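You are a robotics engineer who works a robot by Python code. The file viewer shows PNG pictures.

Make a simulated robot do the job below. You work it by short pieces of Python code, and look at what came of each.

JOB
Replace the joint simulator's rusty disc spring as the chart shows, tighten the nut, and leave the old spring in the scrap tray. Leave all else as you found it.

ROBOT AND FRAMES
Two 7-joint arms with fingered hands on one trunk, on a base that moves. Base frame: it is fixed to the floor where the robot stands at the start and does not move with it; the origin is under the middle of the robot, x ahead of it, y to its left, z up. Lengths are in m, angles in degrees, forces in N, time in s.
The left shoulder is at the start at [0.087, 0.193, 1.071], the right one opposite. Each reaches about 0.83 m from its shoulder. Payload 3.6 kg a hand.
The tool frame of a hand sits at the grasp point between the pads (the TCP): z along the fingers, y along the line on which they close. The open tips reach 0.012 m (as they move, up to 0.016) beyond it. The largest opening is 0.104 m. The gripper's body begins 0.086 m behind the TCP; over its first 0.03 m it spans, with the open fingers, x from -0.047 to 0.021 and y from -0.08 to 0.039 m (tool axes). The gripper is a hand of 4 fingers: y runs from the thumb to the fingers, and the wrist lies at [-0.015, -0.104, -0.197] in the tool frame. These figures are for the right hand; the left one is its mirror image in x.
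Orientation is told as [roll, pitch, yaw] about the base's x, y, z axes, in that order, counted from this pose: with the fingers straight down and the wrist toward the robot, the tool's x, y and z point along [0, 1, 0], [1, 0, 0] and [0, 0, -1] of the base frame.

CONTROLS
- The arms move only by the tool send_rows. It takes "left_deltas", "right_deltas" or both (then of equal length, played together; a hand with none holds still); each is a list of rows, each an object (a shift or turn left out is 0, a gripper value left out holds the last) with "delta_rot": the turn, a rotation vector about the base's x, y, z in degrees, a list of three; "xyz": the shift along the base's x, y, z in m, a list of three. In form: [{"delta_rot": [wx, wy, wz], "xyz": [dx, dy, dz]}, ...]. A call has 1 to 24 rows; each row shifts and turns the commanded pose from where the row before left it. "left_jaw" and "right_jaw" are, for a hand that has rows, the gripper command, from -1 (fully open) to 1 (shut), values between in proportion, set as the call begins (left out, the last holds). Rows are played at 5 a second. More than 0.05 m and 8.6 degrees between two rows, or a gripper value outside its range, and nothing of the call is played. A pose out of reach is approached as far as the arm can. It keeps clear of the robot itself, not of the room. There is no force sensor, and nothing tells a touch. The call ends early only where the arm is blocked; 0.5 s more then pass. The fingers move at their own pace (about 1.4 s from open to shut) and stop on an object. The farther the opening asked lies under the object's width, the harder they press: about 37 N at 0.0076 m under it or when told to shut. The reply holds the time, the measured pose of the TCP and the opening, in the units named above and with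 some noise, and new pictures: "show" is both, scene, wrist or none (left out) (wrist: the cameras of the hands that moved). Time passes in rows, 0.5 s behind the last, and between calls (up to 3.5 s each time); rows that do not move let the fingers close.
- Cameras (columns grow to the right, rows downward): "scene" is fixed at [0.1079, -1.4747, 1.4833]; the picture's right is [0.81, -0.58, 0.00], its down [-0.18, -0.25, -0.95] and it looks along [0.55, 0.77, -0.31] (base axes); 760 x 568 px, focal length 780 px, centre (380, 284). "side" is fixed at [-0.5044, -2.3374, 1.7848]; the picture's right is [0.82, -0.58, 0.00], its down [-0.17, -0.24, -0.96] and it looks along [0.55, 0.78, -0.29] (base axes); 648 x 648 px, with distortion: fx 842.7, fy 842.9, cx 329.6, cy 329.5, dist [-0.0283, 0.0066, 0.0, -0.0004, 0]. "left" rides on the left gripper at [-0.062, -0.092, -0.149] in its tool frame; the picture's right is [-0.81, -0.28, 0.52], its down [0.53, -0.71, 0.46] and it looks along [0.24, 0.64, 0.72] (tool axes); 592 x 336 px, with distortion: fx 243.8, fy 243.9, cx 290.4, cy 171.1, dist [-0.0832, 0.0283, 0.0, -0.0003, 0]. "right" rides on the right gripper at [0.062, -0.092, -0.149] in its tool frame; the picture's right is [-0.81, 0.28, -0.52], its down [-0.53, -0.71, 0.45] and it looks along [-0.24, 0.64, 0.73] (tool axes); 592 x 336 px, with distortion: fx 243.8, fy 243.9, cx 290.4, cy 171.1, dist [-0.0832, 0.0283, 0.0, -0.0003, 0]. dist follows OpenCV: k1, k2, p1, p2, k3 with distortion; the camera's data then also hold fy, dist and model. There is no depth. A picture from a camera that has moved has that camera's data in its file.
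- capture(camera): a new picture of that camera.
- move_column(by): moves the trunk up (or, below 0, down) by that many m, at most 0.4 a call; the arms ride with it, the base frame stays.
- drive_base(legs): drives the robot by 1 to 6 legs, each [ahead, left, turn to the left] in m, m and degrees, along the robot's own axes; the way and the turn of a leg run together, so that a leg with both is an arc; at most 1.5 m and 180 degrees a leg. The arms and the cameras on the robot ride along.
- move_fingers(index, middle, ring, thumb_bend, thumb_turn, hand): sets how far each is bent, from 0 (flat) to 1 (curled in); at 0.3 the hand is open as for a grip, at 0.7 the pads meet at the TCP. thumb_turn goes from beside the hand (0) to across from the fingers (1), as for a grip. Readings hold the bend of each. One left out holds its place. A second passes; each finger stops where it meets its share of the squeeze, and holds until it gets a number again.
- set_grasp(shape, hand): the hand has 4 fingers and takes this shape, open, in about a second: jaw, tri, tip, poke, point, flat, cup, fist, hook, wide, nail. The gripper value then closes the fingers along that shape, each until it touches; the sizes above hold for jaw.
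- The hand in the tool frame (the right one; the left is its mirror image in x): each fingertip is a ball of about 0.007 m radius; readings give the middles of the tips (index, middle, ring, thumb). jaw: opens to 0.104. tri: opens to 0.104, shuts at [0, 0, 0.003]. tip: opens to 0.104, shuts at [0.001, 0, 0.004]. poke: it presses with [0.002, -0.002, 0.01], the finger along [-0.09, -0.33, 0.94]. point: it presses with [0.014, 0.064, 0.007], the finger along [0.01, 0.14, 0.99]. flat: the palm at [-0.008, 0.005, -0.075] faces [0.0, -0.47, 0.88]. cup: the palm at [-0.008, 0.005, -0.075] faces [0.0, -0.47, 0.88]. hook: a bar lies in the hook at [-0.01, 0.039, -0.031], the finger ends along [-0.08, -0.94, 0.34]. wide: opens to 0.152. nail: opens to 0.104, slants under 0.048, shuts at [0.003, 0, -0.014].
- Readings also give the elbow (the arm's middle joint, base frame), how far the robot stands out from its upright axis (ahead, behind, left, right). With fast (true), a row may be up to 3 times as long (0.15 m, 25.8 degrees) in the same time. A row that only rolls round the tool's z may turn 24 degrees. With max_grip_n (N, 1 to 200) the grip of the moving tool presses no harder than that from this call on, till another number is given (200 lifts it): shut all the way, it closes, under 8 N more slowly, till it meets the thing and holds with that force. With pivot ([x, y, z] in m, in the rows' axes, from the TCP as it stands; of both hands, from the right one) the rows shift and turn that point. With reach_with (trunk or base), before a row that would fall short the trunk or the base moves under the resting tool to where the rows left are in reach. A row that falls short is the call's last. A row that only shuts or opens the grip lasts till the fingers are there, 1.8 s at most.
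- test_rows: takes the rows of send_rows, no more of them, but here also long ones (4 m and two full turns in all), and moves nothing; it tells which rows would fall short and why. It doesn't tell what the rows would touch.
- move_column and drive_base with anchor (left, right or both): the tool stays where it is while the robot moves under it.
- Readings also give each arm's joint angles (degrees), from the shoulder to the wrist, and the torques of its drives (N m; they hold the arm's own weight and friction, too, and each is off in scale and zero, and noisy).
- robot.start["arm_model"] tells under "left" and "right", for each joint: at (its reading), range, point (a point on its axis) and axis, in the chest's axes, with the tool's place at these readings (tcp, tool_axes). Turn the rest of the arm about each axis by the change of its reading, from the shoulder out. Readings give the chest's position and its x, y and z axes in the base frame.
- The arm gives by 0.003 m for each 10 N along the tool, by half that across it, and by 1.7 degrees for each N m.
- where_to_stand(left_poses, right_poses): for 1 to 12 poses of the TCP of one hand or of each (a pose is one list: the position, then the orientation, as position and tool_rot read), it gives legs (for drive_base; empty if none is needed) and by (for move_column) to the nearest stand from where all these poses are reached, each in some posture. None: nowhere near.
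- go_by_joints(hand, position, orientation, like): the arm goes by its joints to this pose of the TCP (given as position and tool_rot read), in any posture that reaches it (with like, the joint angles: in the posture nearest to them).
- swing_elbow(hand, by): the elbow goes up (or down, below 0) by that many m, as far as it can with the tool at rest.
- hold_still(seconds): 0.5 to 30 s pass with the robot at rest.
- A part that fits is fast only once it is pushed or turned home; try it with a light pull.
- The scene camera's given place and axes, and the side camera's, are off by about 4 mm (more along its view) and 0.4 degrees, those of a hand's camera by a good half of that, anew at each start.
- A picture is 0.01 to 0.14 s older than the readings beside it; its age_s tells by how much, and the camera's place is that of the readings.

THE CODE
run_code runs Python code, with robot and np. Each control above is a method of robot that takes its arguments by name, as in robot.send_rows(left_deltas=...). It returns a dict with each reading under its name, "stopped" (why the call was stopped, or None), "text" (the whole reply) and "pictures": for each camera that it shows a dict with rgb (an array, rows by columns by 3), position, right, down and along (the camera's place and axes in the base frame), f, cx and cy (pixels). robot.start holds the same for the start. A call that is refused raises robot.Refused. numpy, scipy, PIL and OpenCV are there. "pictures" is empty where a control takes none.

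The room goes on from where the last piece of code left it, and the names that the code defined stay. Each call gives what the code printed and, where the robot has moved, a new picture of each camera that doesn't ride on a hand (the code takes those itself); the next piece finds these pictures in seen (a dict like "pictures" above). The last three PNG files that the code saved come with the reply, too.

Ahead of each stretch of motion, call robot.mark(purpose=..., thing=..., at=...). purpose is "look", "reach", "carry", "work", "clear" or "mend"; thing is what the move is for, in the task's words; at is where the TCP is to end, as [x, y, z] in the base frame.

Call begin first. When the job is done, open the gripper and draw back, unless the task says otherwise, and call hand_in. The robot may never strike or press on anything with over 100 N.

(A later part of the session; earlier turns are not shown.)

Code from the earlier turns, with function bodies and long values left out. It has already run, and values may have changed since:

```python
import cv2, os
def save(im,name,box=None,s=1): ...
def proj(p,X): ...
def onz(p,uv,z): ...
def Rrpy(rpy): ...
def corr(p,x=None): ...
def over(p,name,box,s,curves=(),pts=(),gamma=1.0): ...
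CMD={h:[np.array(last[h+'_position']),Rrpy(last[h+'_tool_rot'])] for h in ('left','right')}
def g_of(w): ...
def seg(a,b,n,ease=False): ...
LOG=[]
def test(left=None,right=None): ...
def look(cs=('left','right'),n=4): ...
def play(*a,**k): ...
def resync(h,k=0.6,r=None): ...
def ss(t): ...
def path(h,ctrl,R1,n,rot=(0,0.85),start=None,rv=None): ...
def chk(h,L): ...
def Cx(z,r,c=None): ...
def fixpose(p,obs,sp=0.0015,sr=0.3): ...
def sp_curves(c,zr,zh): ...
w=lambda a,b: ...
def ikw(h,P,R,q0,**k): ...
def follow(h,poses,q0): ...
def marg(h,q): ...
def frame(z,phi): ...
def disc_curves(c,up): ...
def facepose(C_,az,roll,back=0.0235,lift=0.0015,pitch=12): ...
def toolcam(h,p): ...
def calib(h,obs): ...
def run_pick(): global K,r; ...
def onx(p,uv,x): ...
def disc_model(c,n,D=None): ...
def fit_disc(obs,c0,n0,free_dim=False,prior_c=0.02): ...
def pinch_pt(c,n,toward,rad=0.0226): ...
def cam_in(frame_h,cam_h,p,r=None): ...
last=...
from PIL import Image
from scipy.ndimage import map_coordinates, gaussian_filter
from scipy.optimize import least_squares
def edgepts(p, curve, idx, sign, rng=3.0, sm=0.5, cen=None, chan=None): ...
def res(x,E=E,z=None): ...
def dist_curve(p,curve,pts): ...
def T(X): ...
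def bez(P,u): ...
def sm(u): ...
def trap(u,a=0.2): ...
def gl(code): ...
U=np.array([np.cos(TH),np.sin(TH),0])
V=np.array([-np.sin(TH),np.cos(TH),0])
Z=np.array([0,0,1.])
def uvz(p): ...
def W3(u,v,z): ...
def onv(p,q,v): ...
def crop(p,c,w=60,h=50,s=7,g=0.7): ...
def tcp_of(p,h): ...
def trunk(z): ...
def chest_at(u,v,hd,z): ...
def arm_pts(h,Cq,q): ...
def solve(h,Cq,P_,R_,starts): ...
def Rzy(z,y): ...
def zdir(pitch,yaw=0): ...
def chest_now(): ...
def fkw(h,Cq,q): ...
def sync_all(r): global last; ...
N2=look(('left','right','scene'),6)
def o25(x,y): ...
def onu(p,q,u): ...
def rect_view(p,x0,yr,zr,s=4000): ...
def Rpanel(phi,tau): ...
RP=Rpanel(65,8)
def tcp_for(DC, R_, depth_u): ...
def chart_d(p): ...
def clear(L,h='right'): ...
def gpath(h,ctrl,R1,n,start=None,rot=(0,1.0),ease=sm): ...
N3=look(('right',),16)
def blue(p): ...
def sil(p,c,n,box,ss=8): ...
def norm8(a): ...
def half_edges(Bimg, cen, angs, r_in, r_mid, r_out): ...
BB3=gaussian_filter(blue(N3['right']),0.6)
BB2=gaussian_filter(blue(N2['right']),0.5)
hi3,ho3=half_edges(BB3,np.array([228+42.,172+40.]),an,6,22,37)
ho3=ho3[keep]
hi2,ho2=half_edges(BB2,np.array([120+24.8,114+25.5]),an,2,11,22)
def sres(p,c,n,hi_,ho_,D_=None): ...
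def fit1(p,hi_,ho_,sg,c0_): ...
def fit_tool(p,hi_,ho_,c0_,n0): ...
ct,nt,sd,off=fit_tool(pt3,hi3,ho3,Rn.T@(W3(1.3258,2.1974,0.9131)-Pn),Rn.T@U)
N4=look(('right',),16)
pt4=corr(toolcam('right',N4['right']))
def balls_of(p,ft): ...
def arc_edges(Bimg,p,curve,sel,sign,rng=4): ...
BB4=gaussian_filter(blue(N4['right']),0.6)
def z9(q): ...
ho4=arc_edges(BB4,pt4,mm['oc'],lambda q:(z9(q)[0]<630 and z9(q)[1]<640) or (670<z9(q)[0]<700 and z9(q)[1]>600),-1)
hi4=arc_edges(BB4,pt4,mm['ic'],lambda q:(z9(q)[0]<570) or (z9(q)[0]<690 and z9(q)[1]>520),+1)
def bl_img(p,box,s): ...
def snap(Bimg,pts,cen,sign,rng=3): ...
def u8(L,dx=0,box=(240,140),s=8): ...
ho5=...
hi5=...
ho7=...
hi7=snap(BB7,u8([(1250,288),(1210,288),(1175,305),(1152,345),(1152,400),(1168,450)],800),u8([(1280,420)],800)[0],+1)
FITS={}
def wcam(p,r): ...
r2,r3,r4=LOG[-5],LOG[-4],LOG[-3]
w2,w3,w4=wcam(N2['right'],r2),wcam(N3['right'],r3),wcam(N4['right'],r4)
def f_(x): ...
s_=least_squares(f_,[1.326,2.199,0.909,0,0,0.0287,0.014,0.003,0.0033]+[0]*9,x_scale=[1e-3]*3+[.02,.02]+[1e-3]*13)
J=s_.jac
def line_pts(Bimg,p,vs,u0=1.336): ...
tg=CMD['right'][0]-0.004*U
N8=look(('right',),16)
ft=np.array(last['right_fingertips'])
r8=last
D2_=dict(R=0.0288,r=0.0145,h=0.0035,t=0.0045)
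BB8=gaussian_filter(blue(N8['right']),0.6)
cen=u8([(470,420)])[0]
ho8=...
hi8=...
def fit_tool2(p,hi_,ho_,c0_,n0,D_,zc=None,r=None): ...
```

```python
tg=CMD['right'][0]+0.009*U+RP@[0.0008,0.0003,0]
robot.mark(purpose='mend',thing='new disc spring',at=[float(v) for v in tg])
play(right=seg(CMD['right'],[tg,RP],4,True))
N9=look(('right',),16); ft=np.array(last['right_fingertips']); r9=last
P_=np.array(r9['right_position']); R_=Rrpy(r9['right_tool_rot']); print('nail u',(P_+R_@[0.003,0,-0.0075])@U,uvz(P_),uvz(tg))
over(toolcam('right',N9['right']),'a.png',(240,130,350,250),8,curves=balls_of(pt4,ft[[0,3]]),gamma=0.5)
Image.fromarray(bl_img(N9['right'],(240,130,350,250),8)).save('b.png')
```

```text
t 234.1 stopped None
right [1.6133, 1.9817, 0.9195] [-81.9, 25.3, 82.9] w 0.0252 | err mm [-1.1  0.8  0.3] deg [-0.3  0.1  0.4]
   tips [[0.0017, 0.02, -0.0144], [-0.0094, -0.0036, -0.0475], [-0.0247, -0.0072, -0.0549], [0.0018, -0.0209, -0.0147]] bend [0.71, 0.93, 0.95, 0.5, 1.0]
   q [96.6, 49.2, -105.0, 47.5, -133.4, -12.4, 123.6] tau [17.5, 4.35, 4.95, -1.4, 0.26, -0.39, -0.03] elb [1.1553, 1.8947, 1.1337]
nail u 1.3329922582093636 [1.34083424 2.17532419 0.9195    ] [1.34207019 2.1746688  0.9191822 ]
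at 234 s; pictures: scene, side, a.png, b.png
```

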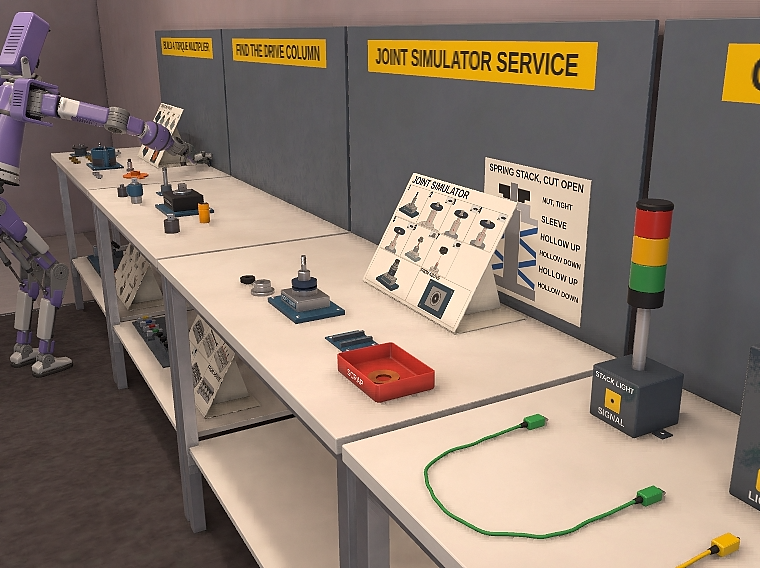

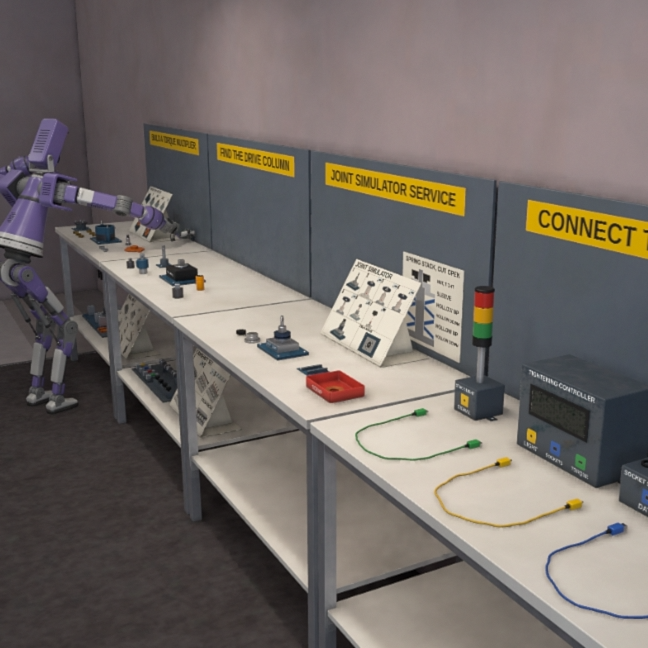

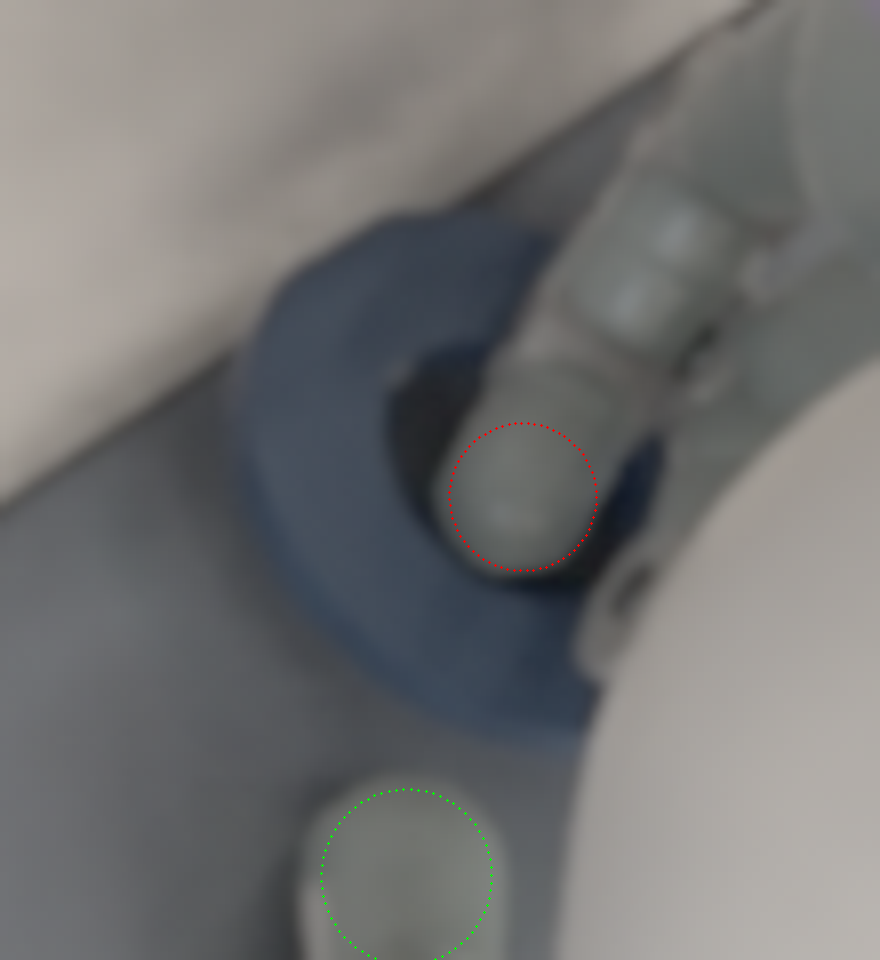

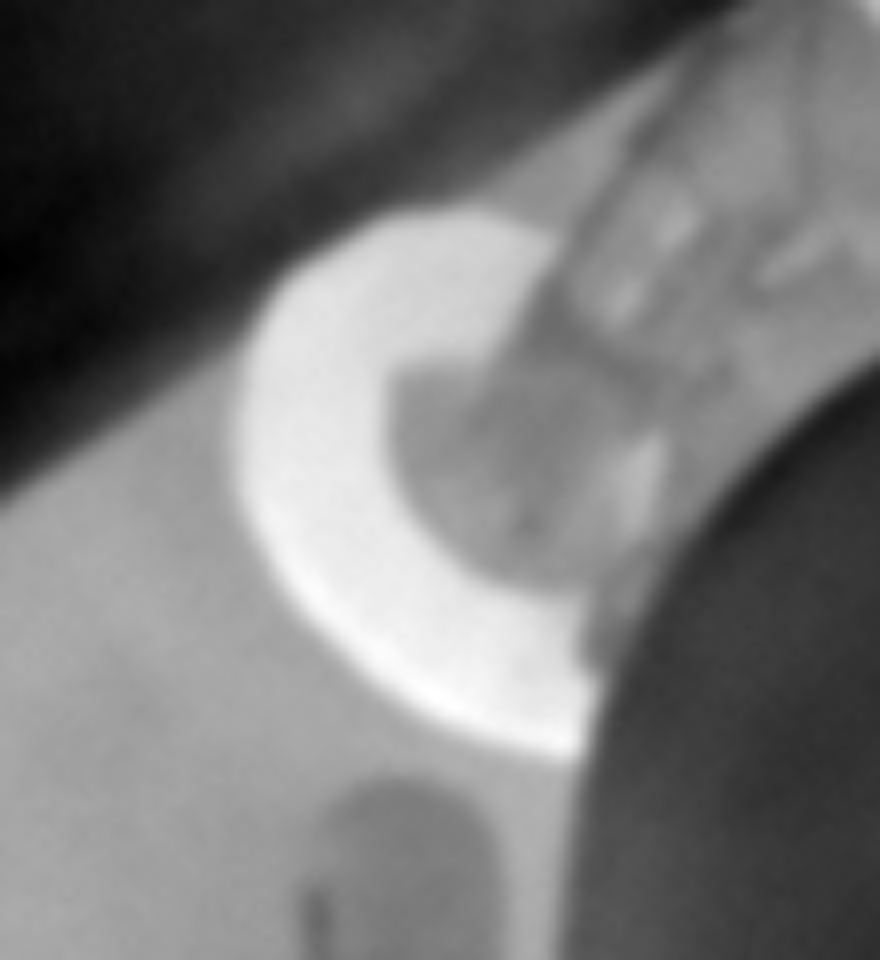

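```python
BB9=gaussian_filter(blue(N9['right']),0.6); ub=lambda L:u8(L,0,(240,130)); cen=ub([(520,470)])[0]
ho9=snap(BB9,ub([(540,228),(500,213),(460,207),(420,210),(265,300),(240,360),(232,430),(238,500),(262,570),(305,630),(360,680),(420,720),(490,748),(555,762)]),cen,-1)
hi9=snap(BB9,ub([(470,357),(430,357),(385,410),(388,470),(410,520),(450,562),(500,588),(555,596)]),cen,+1)
c_,n_,sd=fit_tool2(pt4,hi9,ho9,np.array([0.004,0.022,-0.012]),nt,D2_); FITS['9']=(c_,n_)
allp=np.vstack(list(disc_model(c_,n_,D2_).values()))@R_.T+P_
print(np.round(c_,4),np.round(n_,3),round(sd,2),'world',np.round(uvz(P_+R_@c_),4),np.round(uvz(R_@n_),3),'min z',allp[:,2].min().round(4),'max u',(allp@U).max().round(4))
mm=disc_model(c_,n_,D2_)
for k,v in mm.items():
    s=v[np.abs(v[:,0]-0.002)<0.002]; print(k,np.round(s[np.argmin(s[:,1])],4),np.round(s[np.argmax(s[:,1])],4))
over(toolcam('right',N9['right']),'a.png',(240,130,350,250),8,curves=list(mm.values()),gamma=0.5)
```

```text
[ 0.0032  0.022  -0.0146] [-0.154 -0.022  0.988] 0.37 world [1.3258 2.1947 0.9091] [ 1.    -0.007  0.021] min z 0.8803 max u 1.3296
oc [ 0.0038 -0.0067 -0.0152] [ 0.0033  0.0508 -0.014 ]
oh [ 0.003  -0.0059 -0.0198] [ 0.004   0.0502 -0.0184]
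ic [ 0.003   0.0072 -0.0115] [ 0.0027  0.0368 -0.0108]
ih [ 0.0036  0.008  -0.0159] [ 0.0034  0.0362 -0.0153]
at 234 s; pictures: a.png
```

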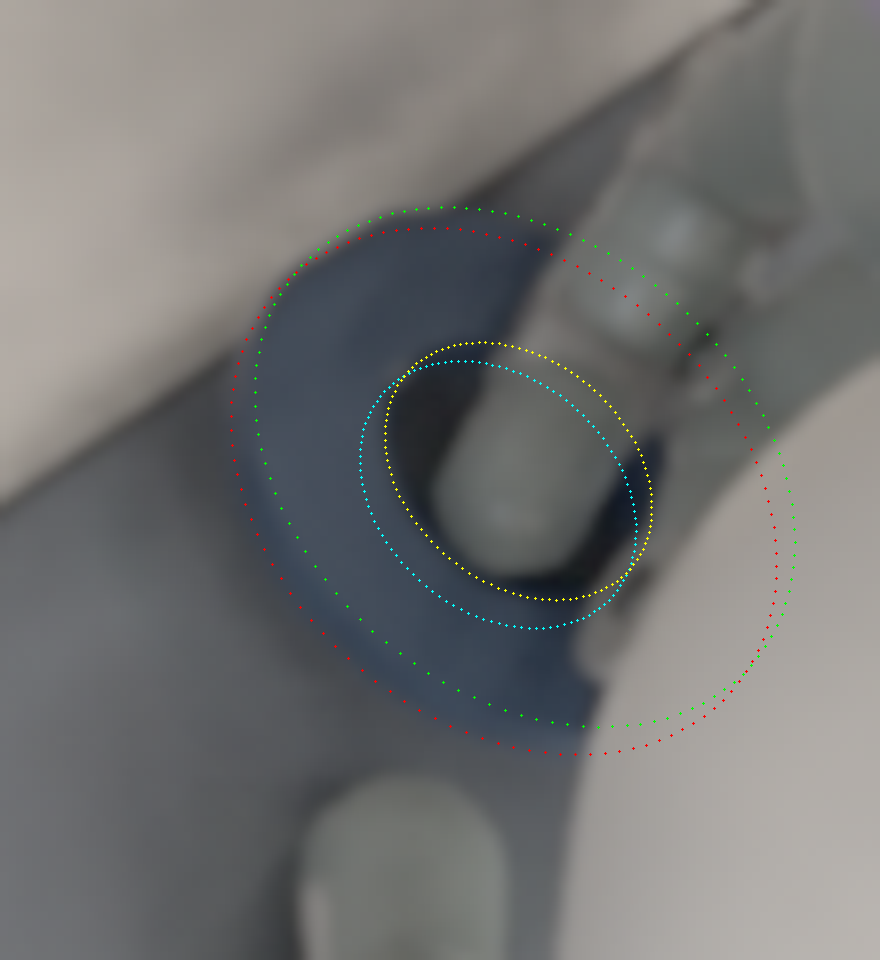

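```python
tg=CMD['right'][0]+0.001*U
play(right=[[tg,RP],[tg,RP]],rj=1,max_grip_n=5)
N10=look(('right',),16); ft=np.array(last['right_fingertips']); r10=last
over(toolcam('right',N10['right']),'a.png',(240,130,350,250),8,curves=balls_of(pt4,ft[[0,3]]),gamma=0.5)
Image.fromarray(bl_img(N10['right'],(240,130,350,250),8)).save('b.png')
```

```text
t 234.9 stopped None
right [1.6137, 1.9822, 0.9194] [-81.9, 25.2, 82.8] w 0.0133 | err mm [-1.7  1.4  0.2] deg [-0.2  0.1  0.3]
   tips [[0.003, 0.0125, -0.0145], [-0.0094, -0.0036, -0.0475], [-0.0247, -0.0072, -0.0549], [0.003, -0.0154, -0.0149]] bend [0.74, 0.93, 0.95, 0.5, 1.0]
   q [96.4, 49.1, -104.7, 47.5, -133.3, -12.2, 123.4] tau [17.5, 4.12, 4.04, -2.21, 0.26, -0.5, 0.0] elb [1.1553, 1.8947, 1.1337]
at 235 s; pictures: scene, side, a.png, b.png
```

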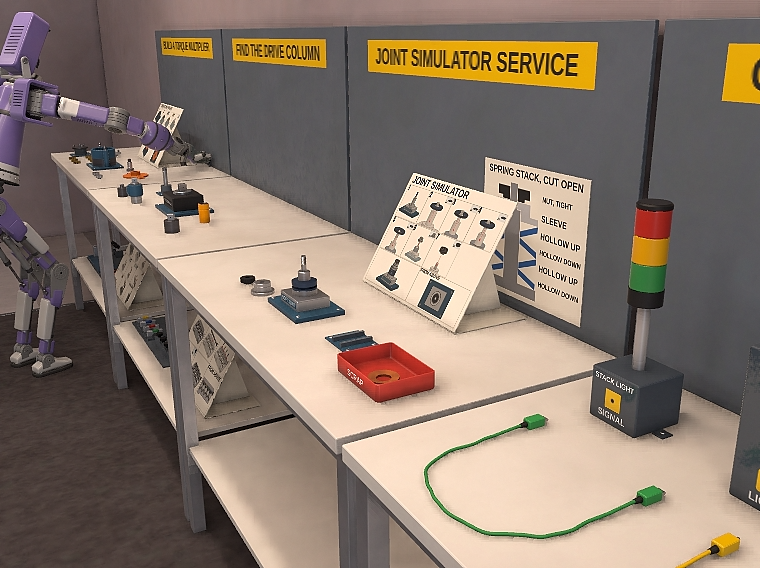

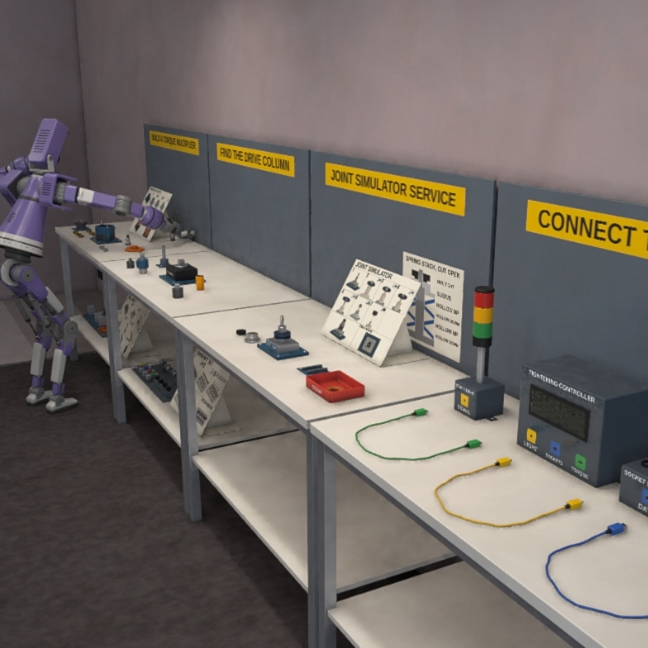

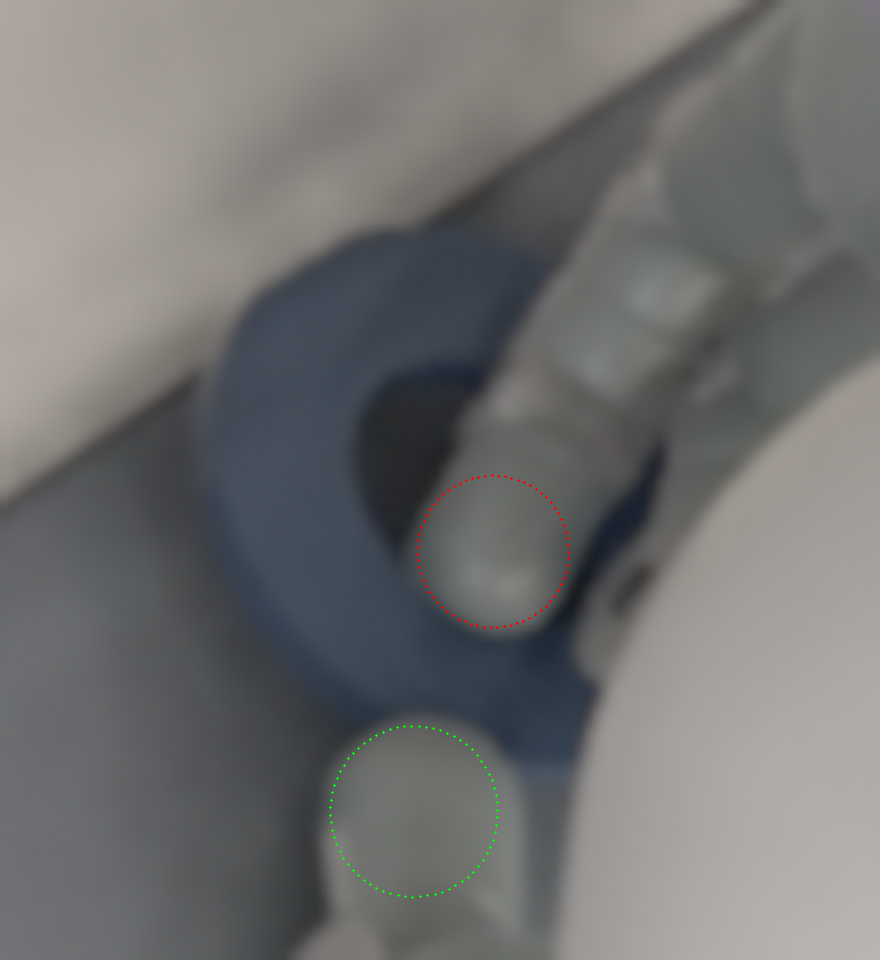

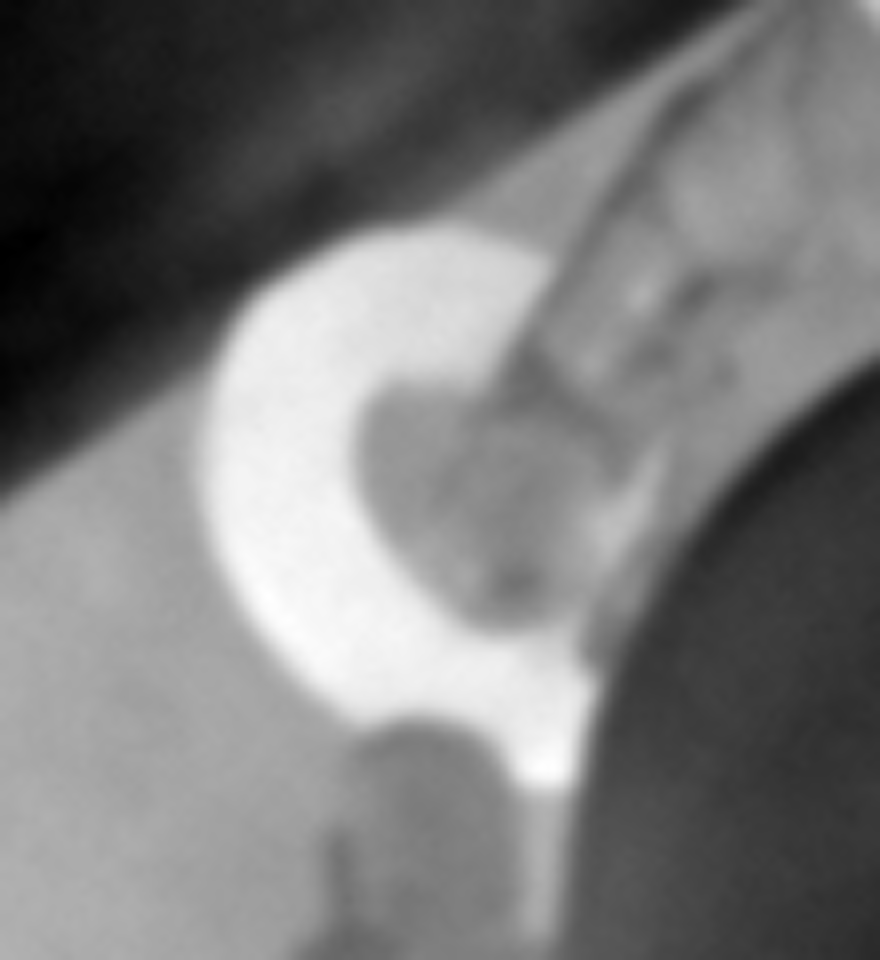

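```python
tg=CMD['right'][0]-0.032*U+0.005*Z
robot.mark(purpose='mend',thing='new disc spring',at=[float(v) for v in tg])
play(right=seg(CMD['right'],[tg,RP],6,True))
N11=look(('right',),16); ft=np.array(last['right_fingertips']); r11=last
over(toolcam('right',N11['right']),'a.png',(240,130,350,250),8,curves=balls_of(pt4,ft[[0,3]]),gamma=0.5)
Image.fromarray(bl_img(N11['right'],(240,130,350,250),8)).save('b.png')
```

```text
t 236.6 stopped None
right [1.5844, 1.9842, 0.924] [-81.9, 25.2, 82.7] w 0.0085 | err mm [ 0.7 -0.7 -0.2] deg [-0.2  0.1  0.2]
   tips [[0.0024, 0.0116, -0.0128], [-0.0085, -0.0033, -0.0538], [-0.0247, -0.0063, -0.0624], [0.003, -0.014, -0.0151]] bend [0.74, 0.98, 0.99, 0.5, 1.0]
   q [86.5, 57.2, -84.8, 62.9, -130.9, -2.5, 108.7] tau [15.16, 5.68, 5.61, 0.24, 0.14, -0.85, -0.09] elb [1.1301, 1.8561, 1.1234]
at 237 s; pictures: scene, side, a.png, b.png
```

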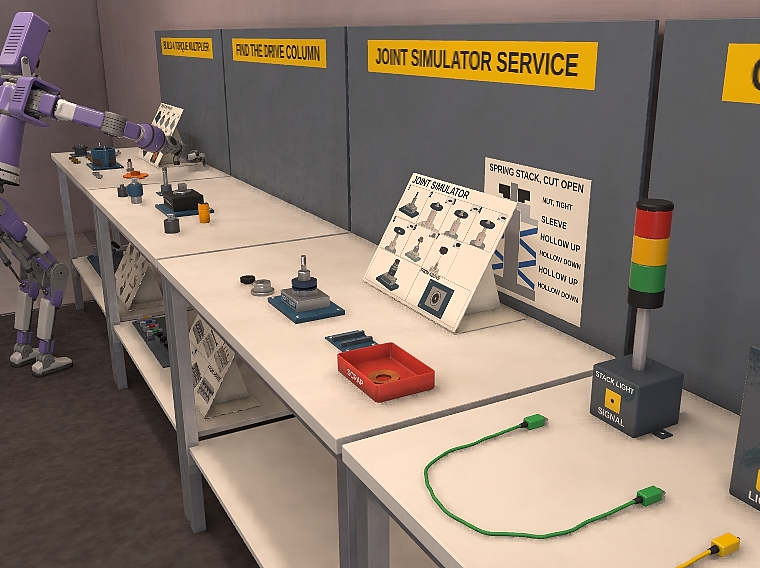

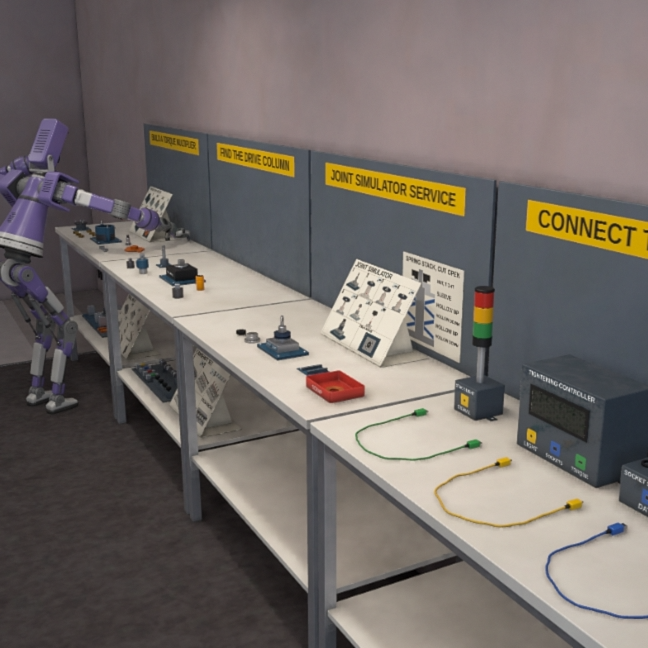

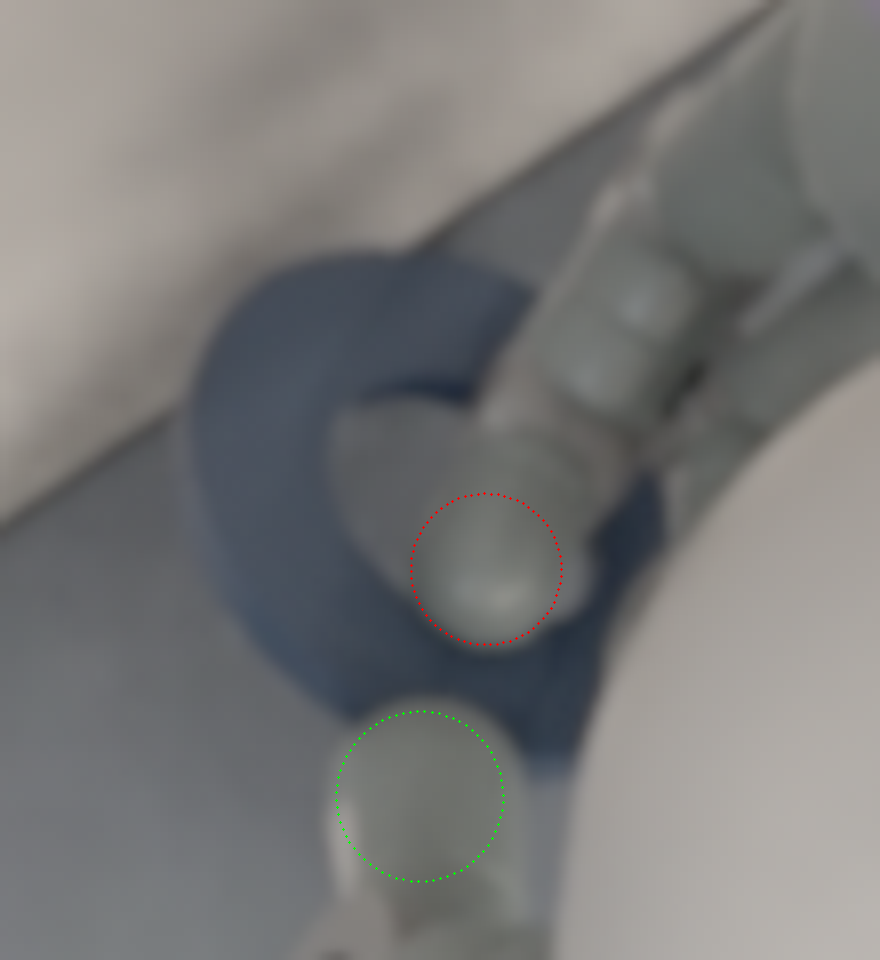

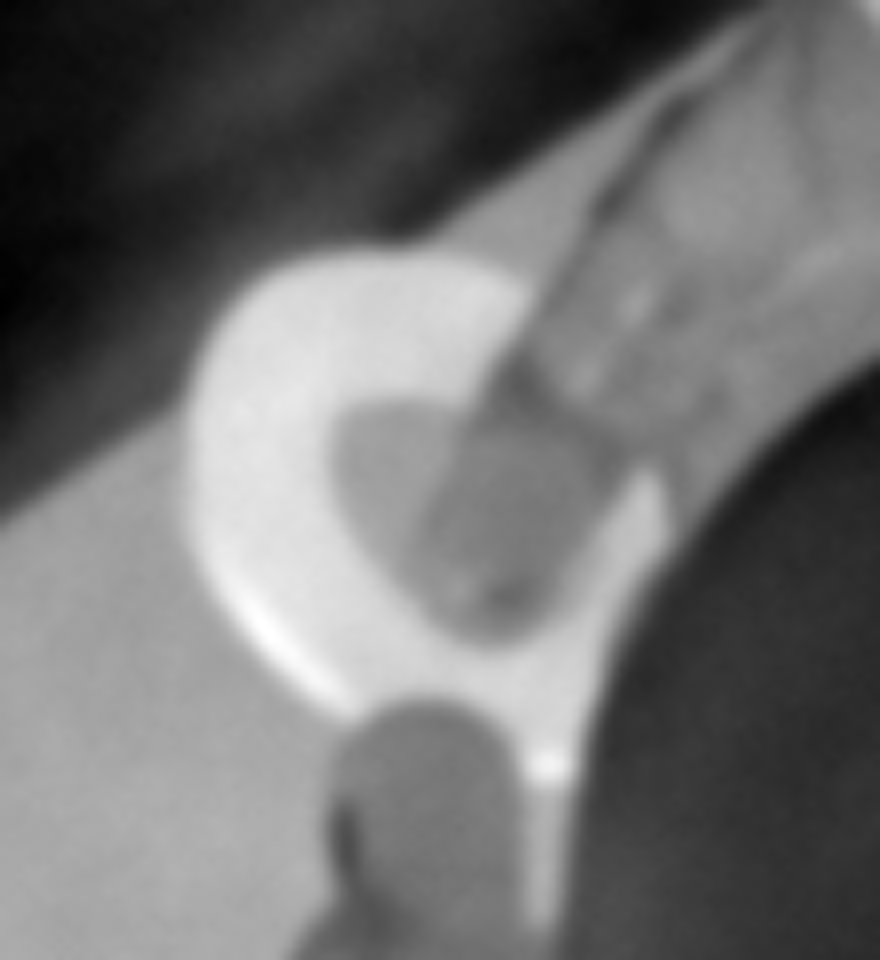

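```python
def fitN(p,HO,HI,cen,c0_,n0):
    Bq=gaussian_filter(blue(p),0.6); ho_=snap(Bq,HO,cen,-1); hi_=snap(Bq,HI,cen,+1)
    return fit_tool2(pt4,hi_,ho_,c0_,n0,D2_)
HO11=ub([(515,280),(470,255),(420,245),(360,243),(290,258),(235,300),(198,365),(183,440),(186,510),(205,580),(250,645),(300,695),(335,715),(548,785)])
HI11=ub([(455,405),(410,396),(365,402),(335,430),(330,480),(350,535),(385,585)])
c_,n_,sd=fitN(N11['right'],HO11,HI11,ub([(460,510)])[0],np.array([0.004,0.02,-0.01]),nt); print(np.round(c_,4),np.round(n_,3),sd)
r_=robot.hold_still(seconds=2.0); print(r_['clock'],r_['right_width'],r_['right_fingertips'])
N12=look(('right',),16)
c_,n_,sd=fitN(N12['right'],HO11,HI11,ub([(460,510)])[0],c_,n_); print(np.round(c_,4),np.round(n_,3),sd); FITS['12']=(c_,n_)
mm=disc_model(c_,n_,D2_)
for k,v in mm.items():
    s=v[np.abs(v[:,0]-0.002)<0.002]; print(k,np.round(s[np.argmin(s[:,1])],4),np.round(s[np.argmax(s[:,1])],4))
over(toolcam('right',N12['right']),'a.png',(240,130,350,250),8,curves=list(mm.values()),gamma=0.5)
Image.fromarray(cv2.resize(np.clip(128+6*(N12['right']['rgb'].astype(float)-N11['right']['rgb'])[130:250,240:350],0,255).astype(np.uint8),(880,960),interpolation=cv2.INTER_CUBIC)).save('b.png')
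```

```text
[ 0.0054  0.0196 -0.0084] [-0.097 -0.078  0.992] 0.4151490346673135
238.6 0.0083 [[0.0037, 0.0095, -0.0123], [-0.0087, -0.0021, -0.0569], [-0.0246, -0.0044, -0.0637], [0.002, -0.0149, -0.0152]]
[ 0.0067  0.0177 -0.0113] [-0.142 -0.087  0.986] 0.4964580450088941
oc [ 0.0032 -0.0107 -0.0143] [ 0.0034  0.0463 -0.0092]
oh [ 0.0039 -0.0096 -0.0187] [ 0.0027  0.0458 -0.014 ]
ic [ 0.0037  0.0029 -0.0095] [ 0.0038  0.032  -0.0069]
ih [ 0.0037  0.0042 -0.0139] [ 0.0038  0.0316 -0.0115]
at 239 s; pictures: scene, side, a.png, b.png
```

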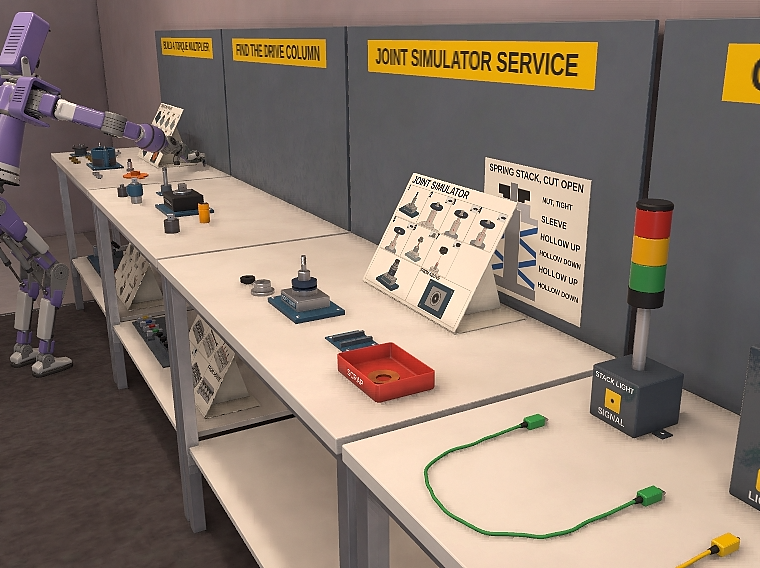

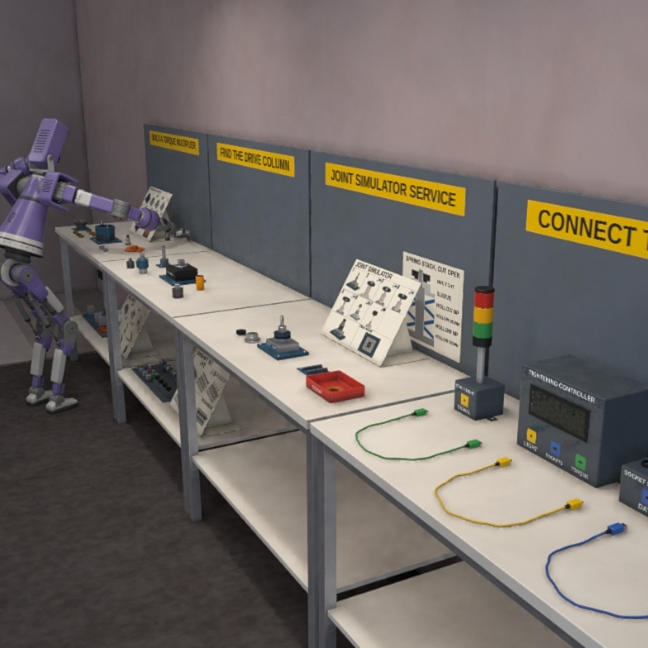

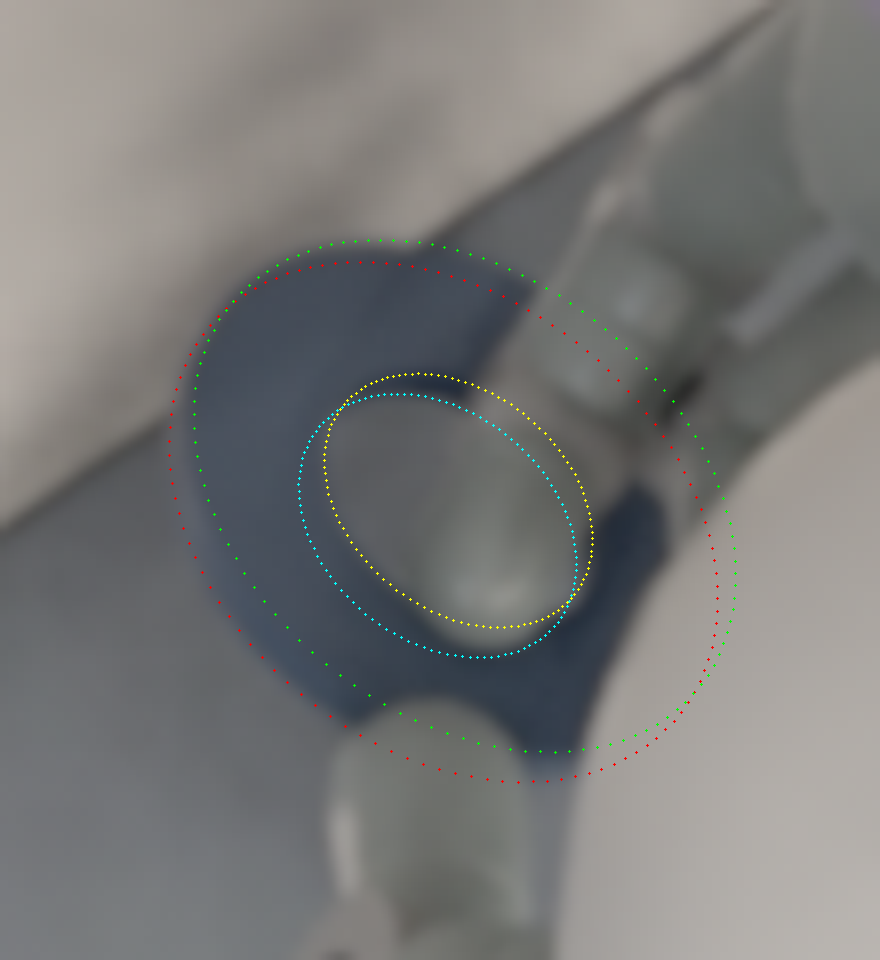

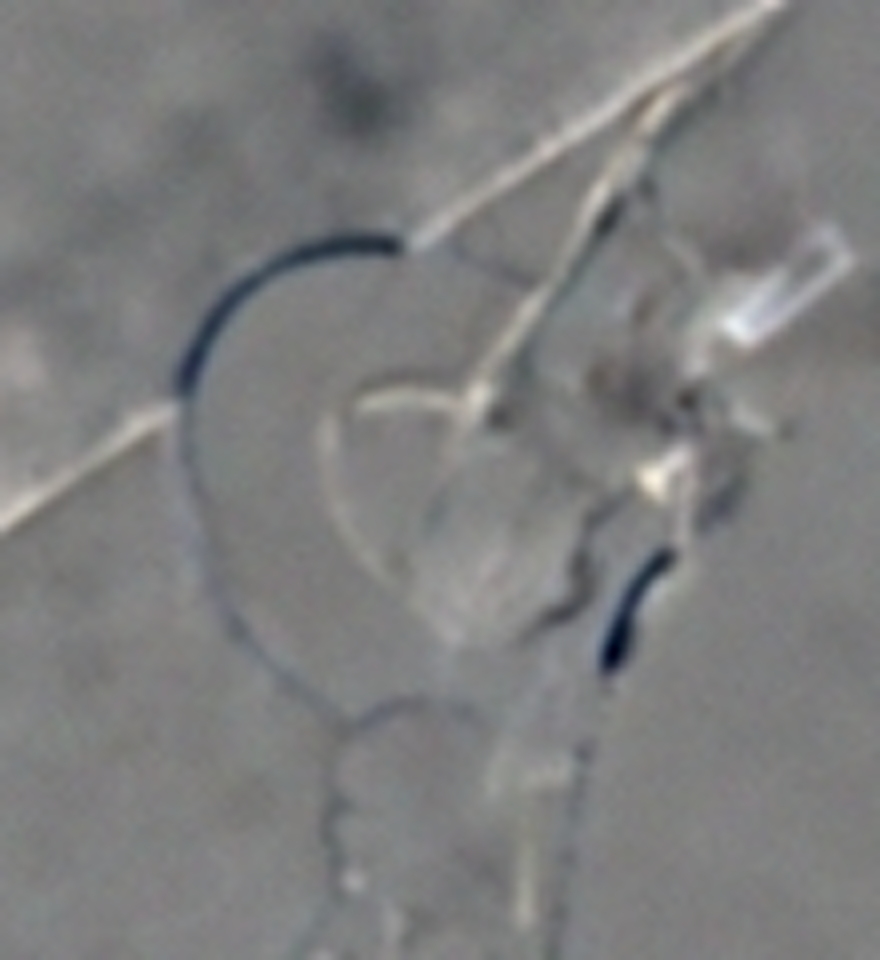

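```python
RT=Rpanel(65,0)
PT=W3(1.075,2.17,1.075)
LR=gpath('right',[W3(1.22,2.165,0.96),W3(1.12,2.16,1.05),PT],RT,13)
chk('right',LR); print(clear(LR)); t_=test(right=LR)
robot.mark(purpose='mend',thing='new disc spring',at=[float(v) for v in PT])
play(right=LR)
N13=look(('right',),16)
over(toolcam('right',N13['right']),'a.png',(240,130,350,250),8,curves=list(disc_model(*FITS['12'],D2_).values()),gamma=0.5)
```

```text
max step 0.036 0.77 13
{'pip': (0.047, 0.017, 0.06), 'mcp': (0.062, 0.021, 0.096), 'ringmcp': (0.045, 0.057, 0.09), 'thumbip': (0.136, 0.056, 0.042), 'palm': (0.081, 0.043, 0.099), 'cam': (0.178, 0.02, 0.16), 'wrist': (0.134, 0.073, 0.17), 'tip': (0.079, 0.03, 0.039)}
every row is in reach
right fingertips at the last pose, as now bent (base frame): [[1.337, 2.021, 1.067], [1.293, 2.022, 1.084], [1.286, 2.026, 1.1], [1.333, 2.001, 1.079]]
t 241.4 stopped None
right [1.351, 2.0123, 1.0734] [-90.0, 24.9, 82.8] w 0.0083 | err mm [ 2.   1.2 -1.6] deg [ 0.1 -0.   0.3]
   tips [[0.0033, 0.0095, -0.0137], [-0.0087, -0.0021, -0.0569], [-0.0246, -0.0044, -0.0637], [0.002, -0.0149, -0.0152]] bend [0.74, 1.0, 1.0, 0.5, 1.0]
   q [-2.4, 58.6, 24.9, 135.9, -145.5, 35.8, 101.3] tau [5.15, 10.61, 5.14, 3.48, -0.18, -0.83, -0.13] elb [0.9274, 1.7657, 1.0636]
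at 241 s; pictures: scene, side, a.png
```

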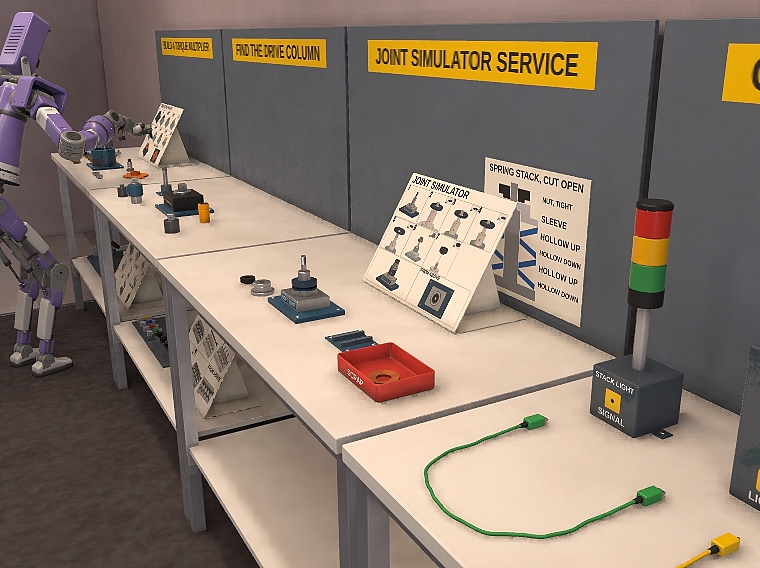

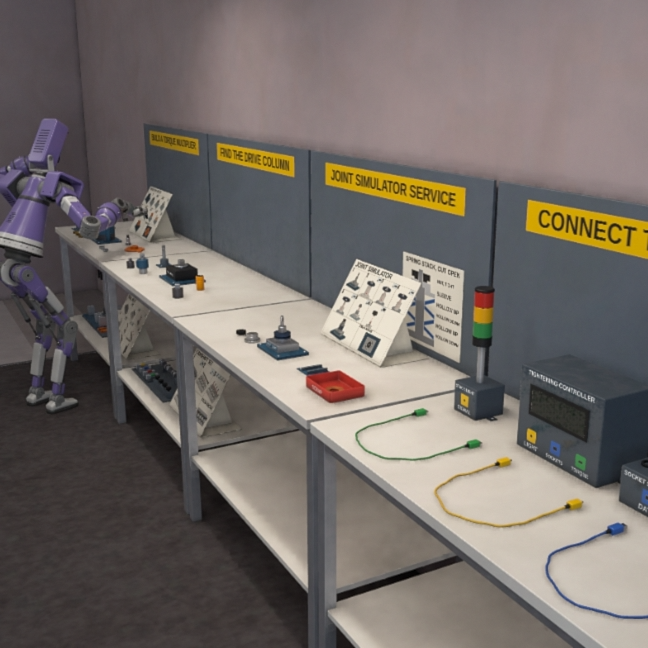

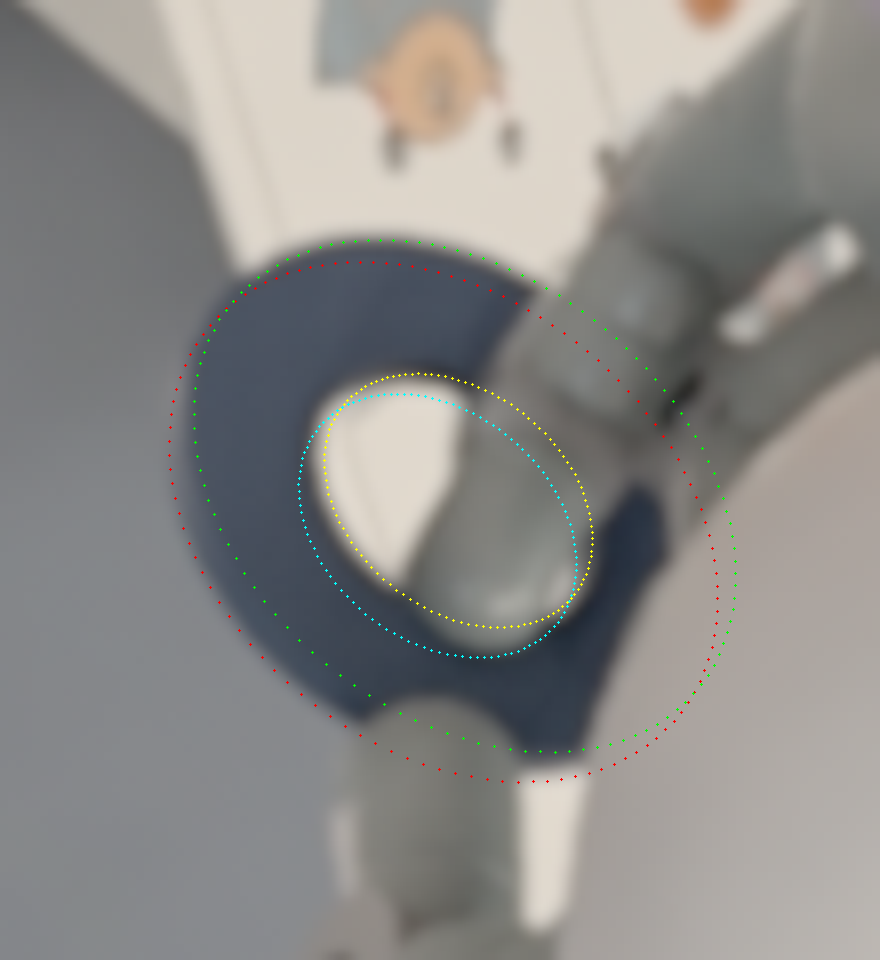

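```python
print(last['robot x, y, heading'],last['stands out'])
robot.mark(purpose='carry',thing='new disc spring',at=[float(v) for v in W3(0.92,0.69,1.075)])
r_=robot.drive_base(legs=[[-0.093,-0.237,-24.7],[0.0,-1.0,0]])
sync_all(r_); print(r_['stopped'],r_['clock'],r_['right_width'],r_['right_fingertips'])
bx,by,bh=r_['robot x, y, heading']; print(uvz([bx,by,0]),bh, uvz(r_['right_position']))
N14=look(('right',),16)
over(toolcam('right',N14['right']),'a.png',(240,130,350,250),8,curves=list(disc_model(*FITS['12'],D2_).values()),gamma=0.5)
```

```text
[0.7766, 2.2062, 17.2] [0.496, 0.26, 0.57, 0.543]
None 252.9 0.0083 [[0.0033, 0.0095, -0.0137], [-0.0087, -0.0021, -0.0569], [-0.0246, -0.0044, -0.0637], [0.0042, -0.013, -0.0171]]
[0.43027223 1.05579426 0.        ] -9.6 [0.90749679 0.68007019 1.0736    ]
at 253 s; pictures: scene, side, a.png
```

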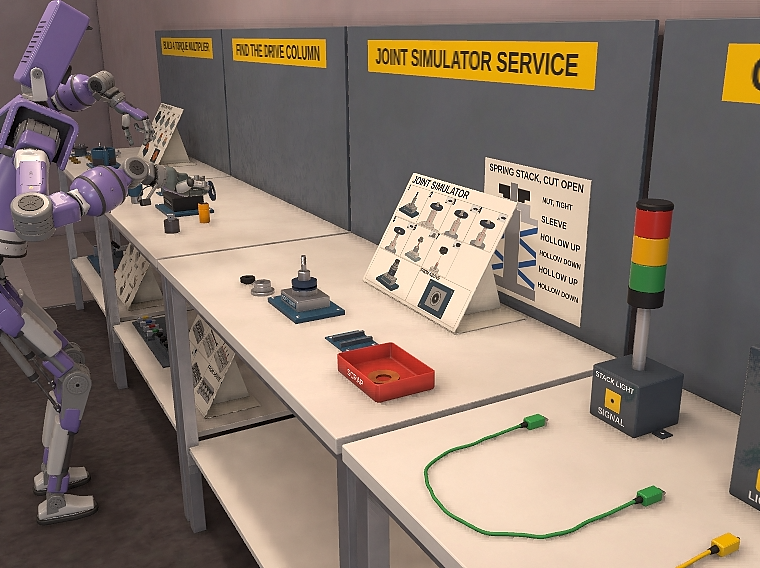

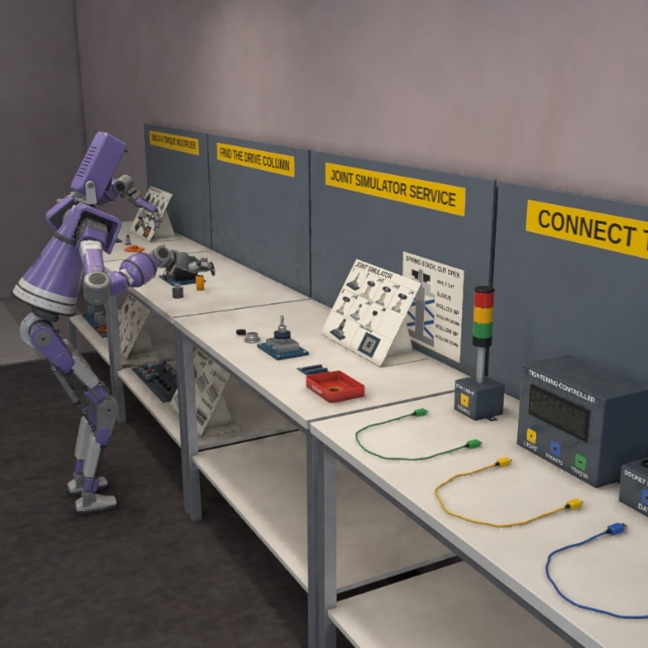

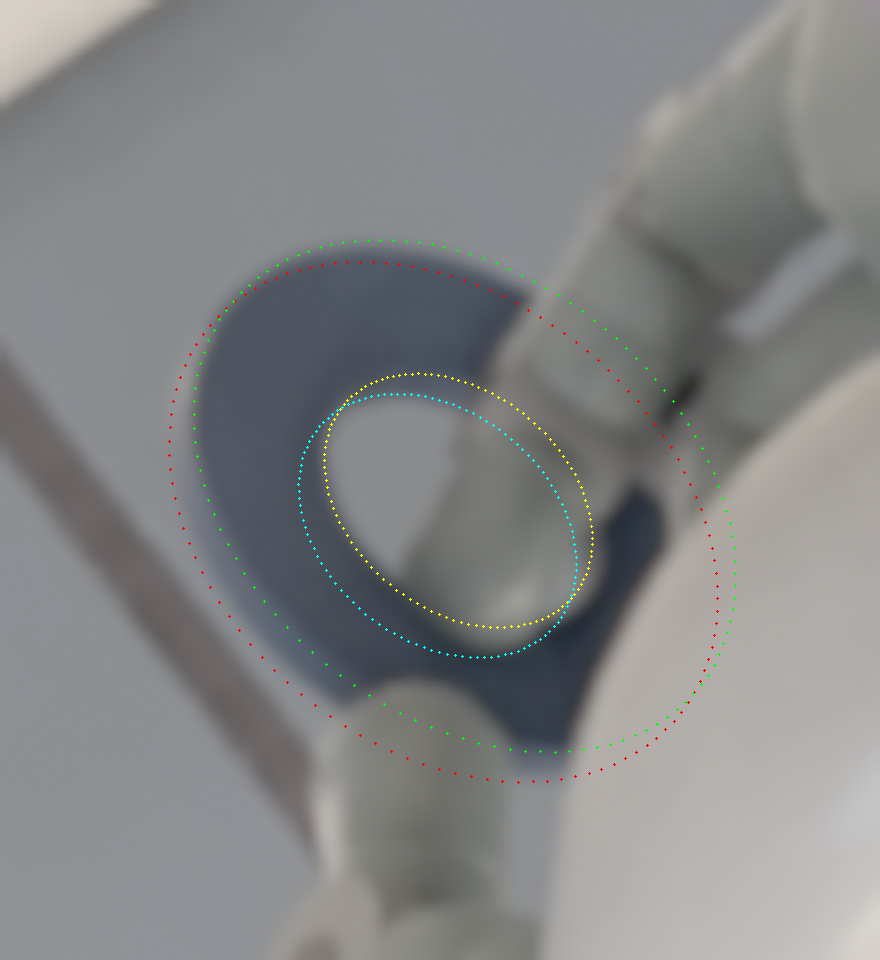

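```python
HO14=ub([(515,285),(470,262),(420,250),(360,247),(290,260),(235,300),(198,365),(183,440),(186,510),(210,580),(250,635),(295,680),(320,697),(540,770)])
HI14=ub([(450,402),(410,392),(365,397),(335,425),(325,480),(345,530),(380,578)])
c_,n_,sd=fitN(N14['right'],HO14,HI14,ub([(460,510)])[0],*FITS['12']); print(np.round(c_,4),np.round(n_,3),sd); FITS['14']=(c_,n_)
mm=disc_model(c_,n_,D2_)
for k,v in mm.items():
    s=v[np.abs(v[:,0]-0.003)<0.002]; print(k,np.round(s[np.argmin(s[:,1])],4),np.round(s[np.argmax(s[:,1])],4))
Image.fromarray(np.hstack([bl_img(N12['right'],(250,145,340,250),7),bl_img(N13['right'],(250,145,340,250),7),bl_img(N14['right'],(250,145,340,250),7)])).save('a.png')
S14=look(('scene','side'),10)
save(S14['scene']['rgb'],'b.png',box=(160,160,230,215),s=16)
```

```text
[ 0.0049  0.0225 -0.0044] [-0.091 -0.095  0.991] 1.100223662162434
oc [ 0.0044 -0.0062 -0.0072] [ 0.0046  0.0512 -0.0017]
oh [ 0.0049 -0.005  -0.0116] [ 0.005   0.0509 -0.0062]
ic [ 0.0043  0.0074 -0.0024] [0.0044 0.0369 0.0005]
ih [ 0.0047  0.0086 -0.0068] [ 0.0048  0.0366 -0.0041]
at 253 s; pictures: a.png, b.png
```

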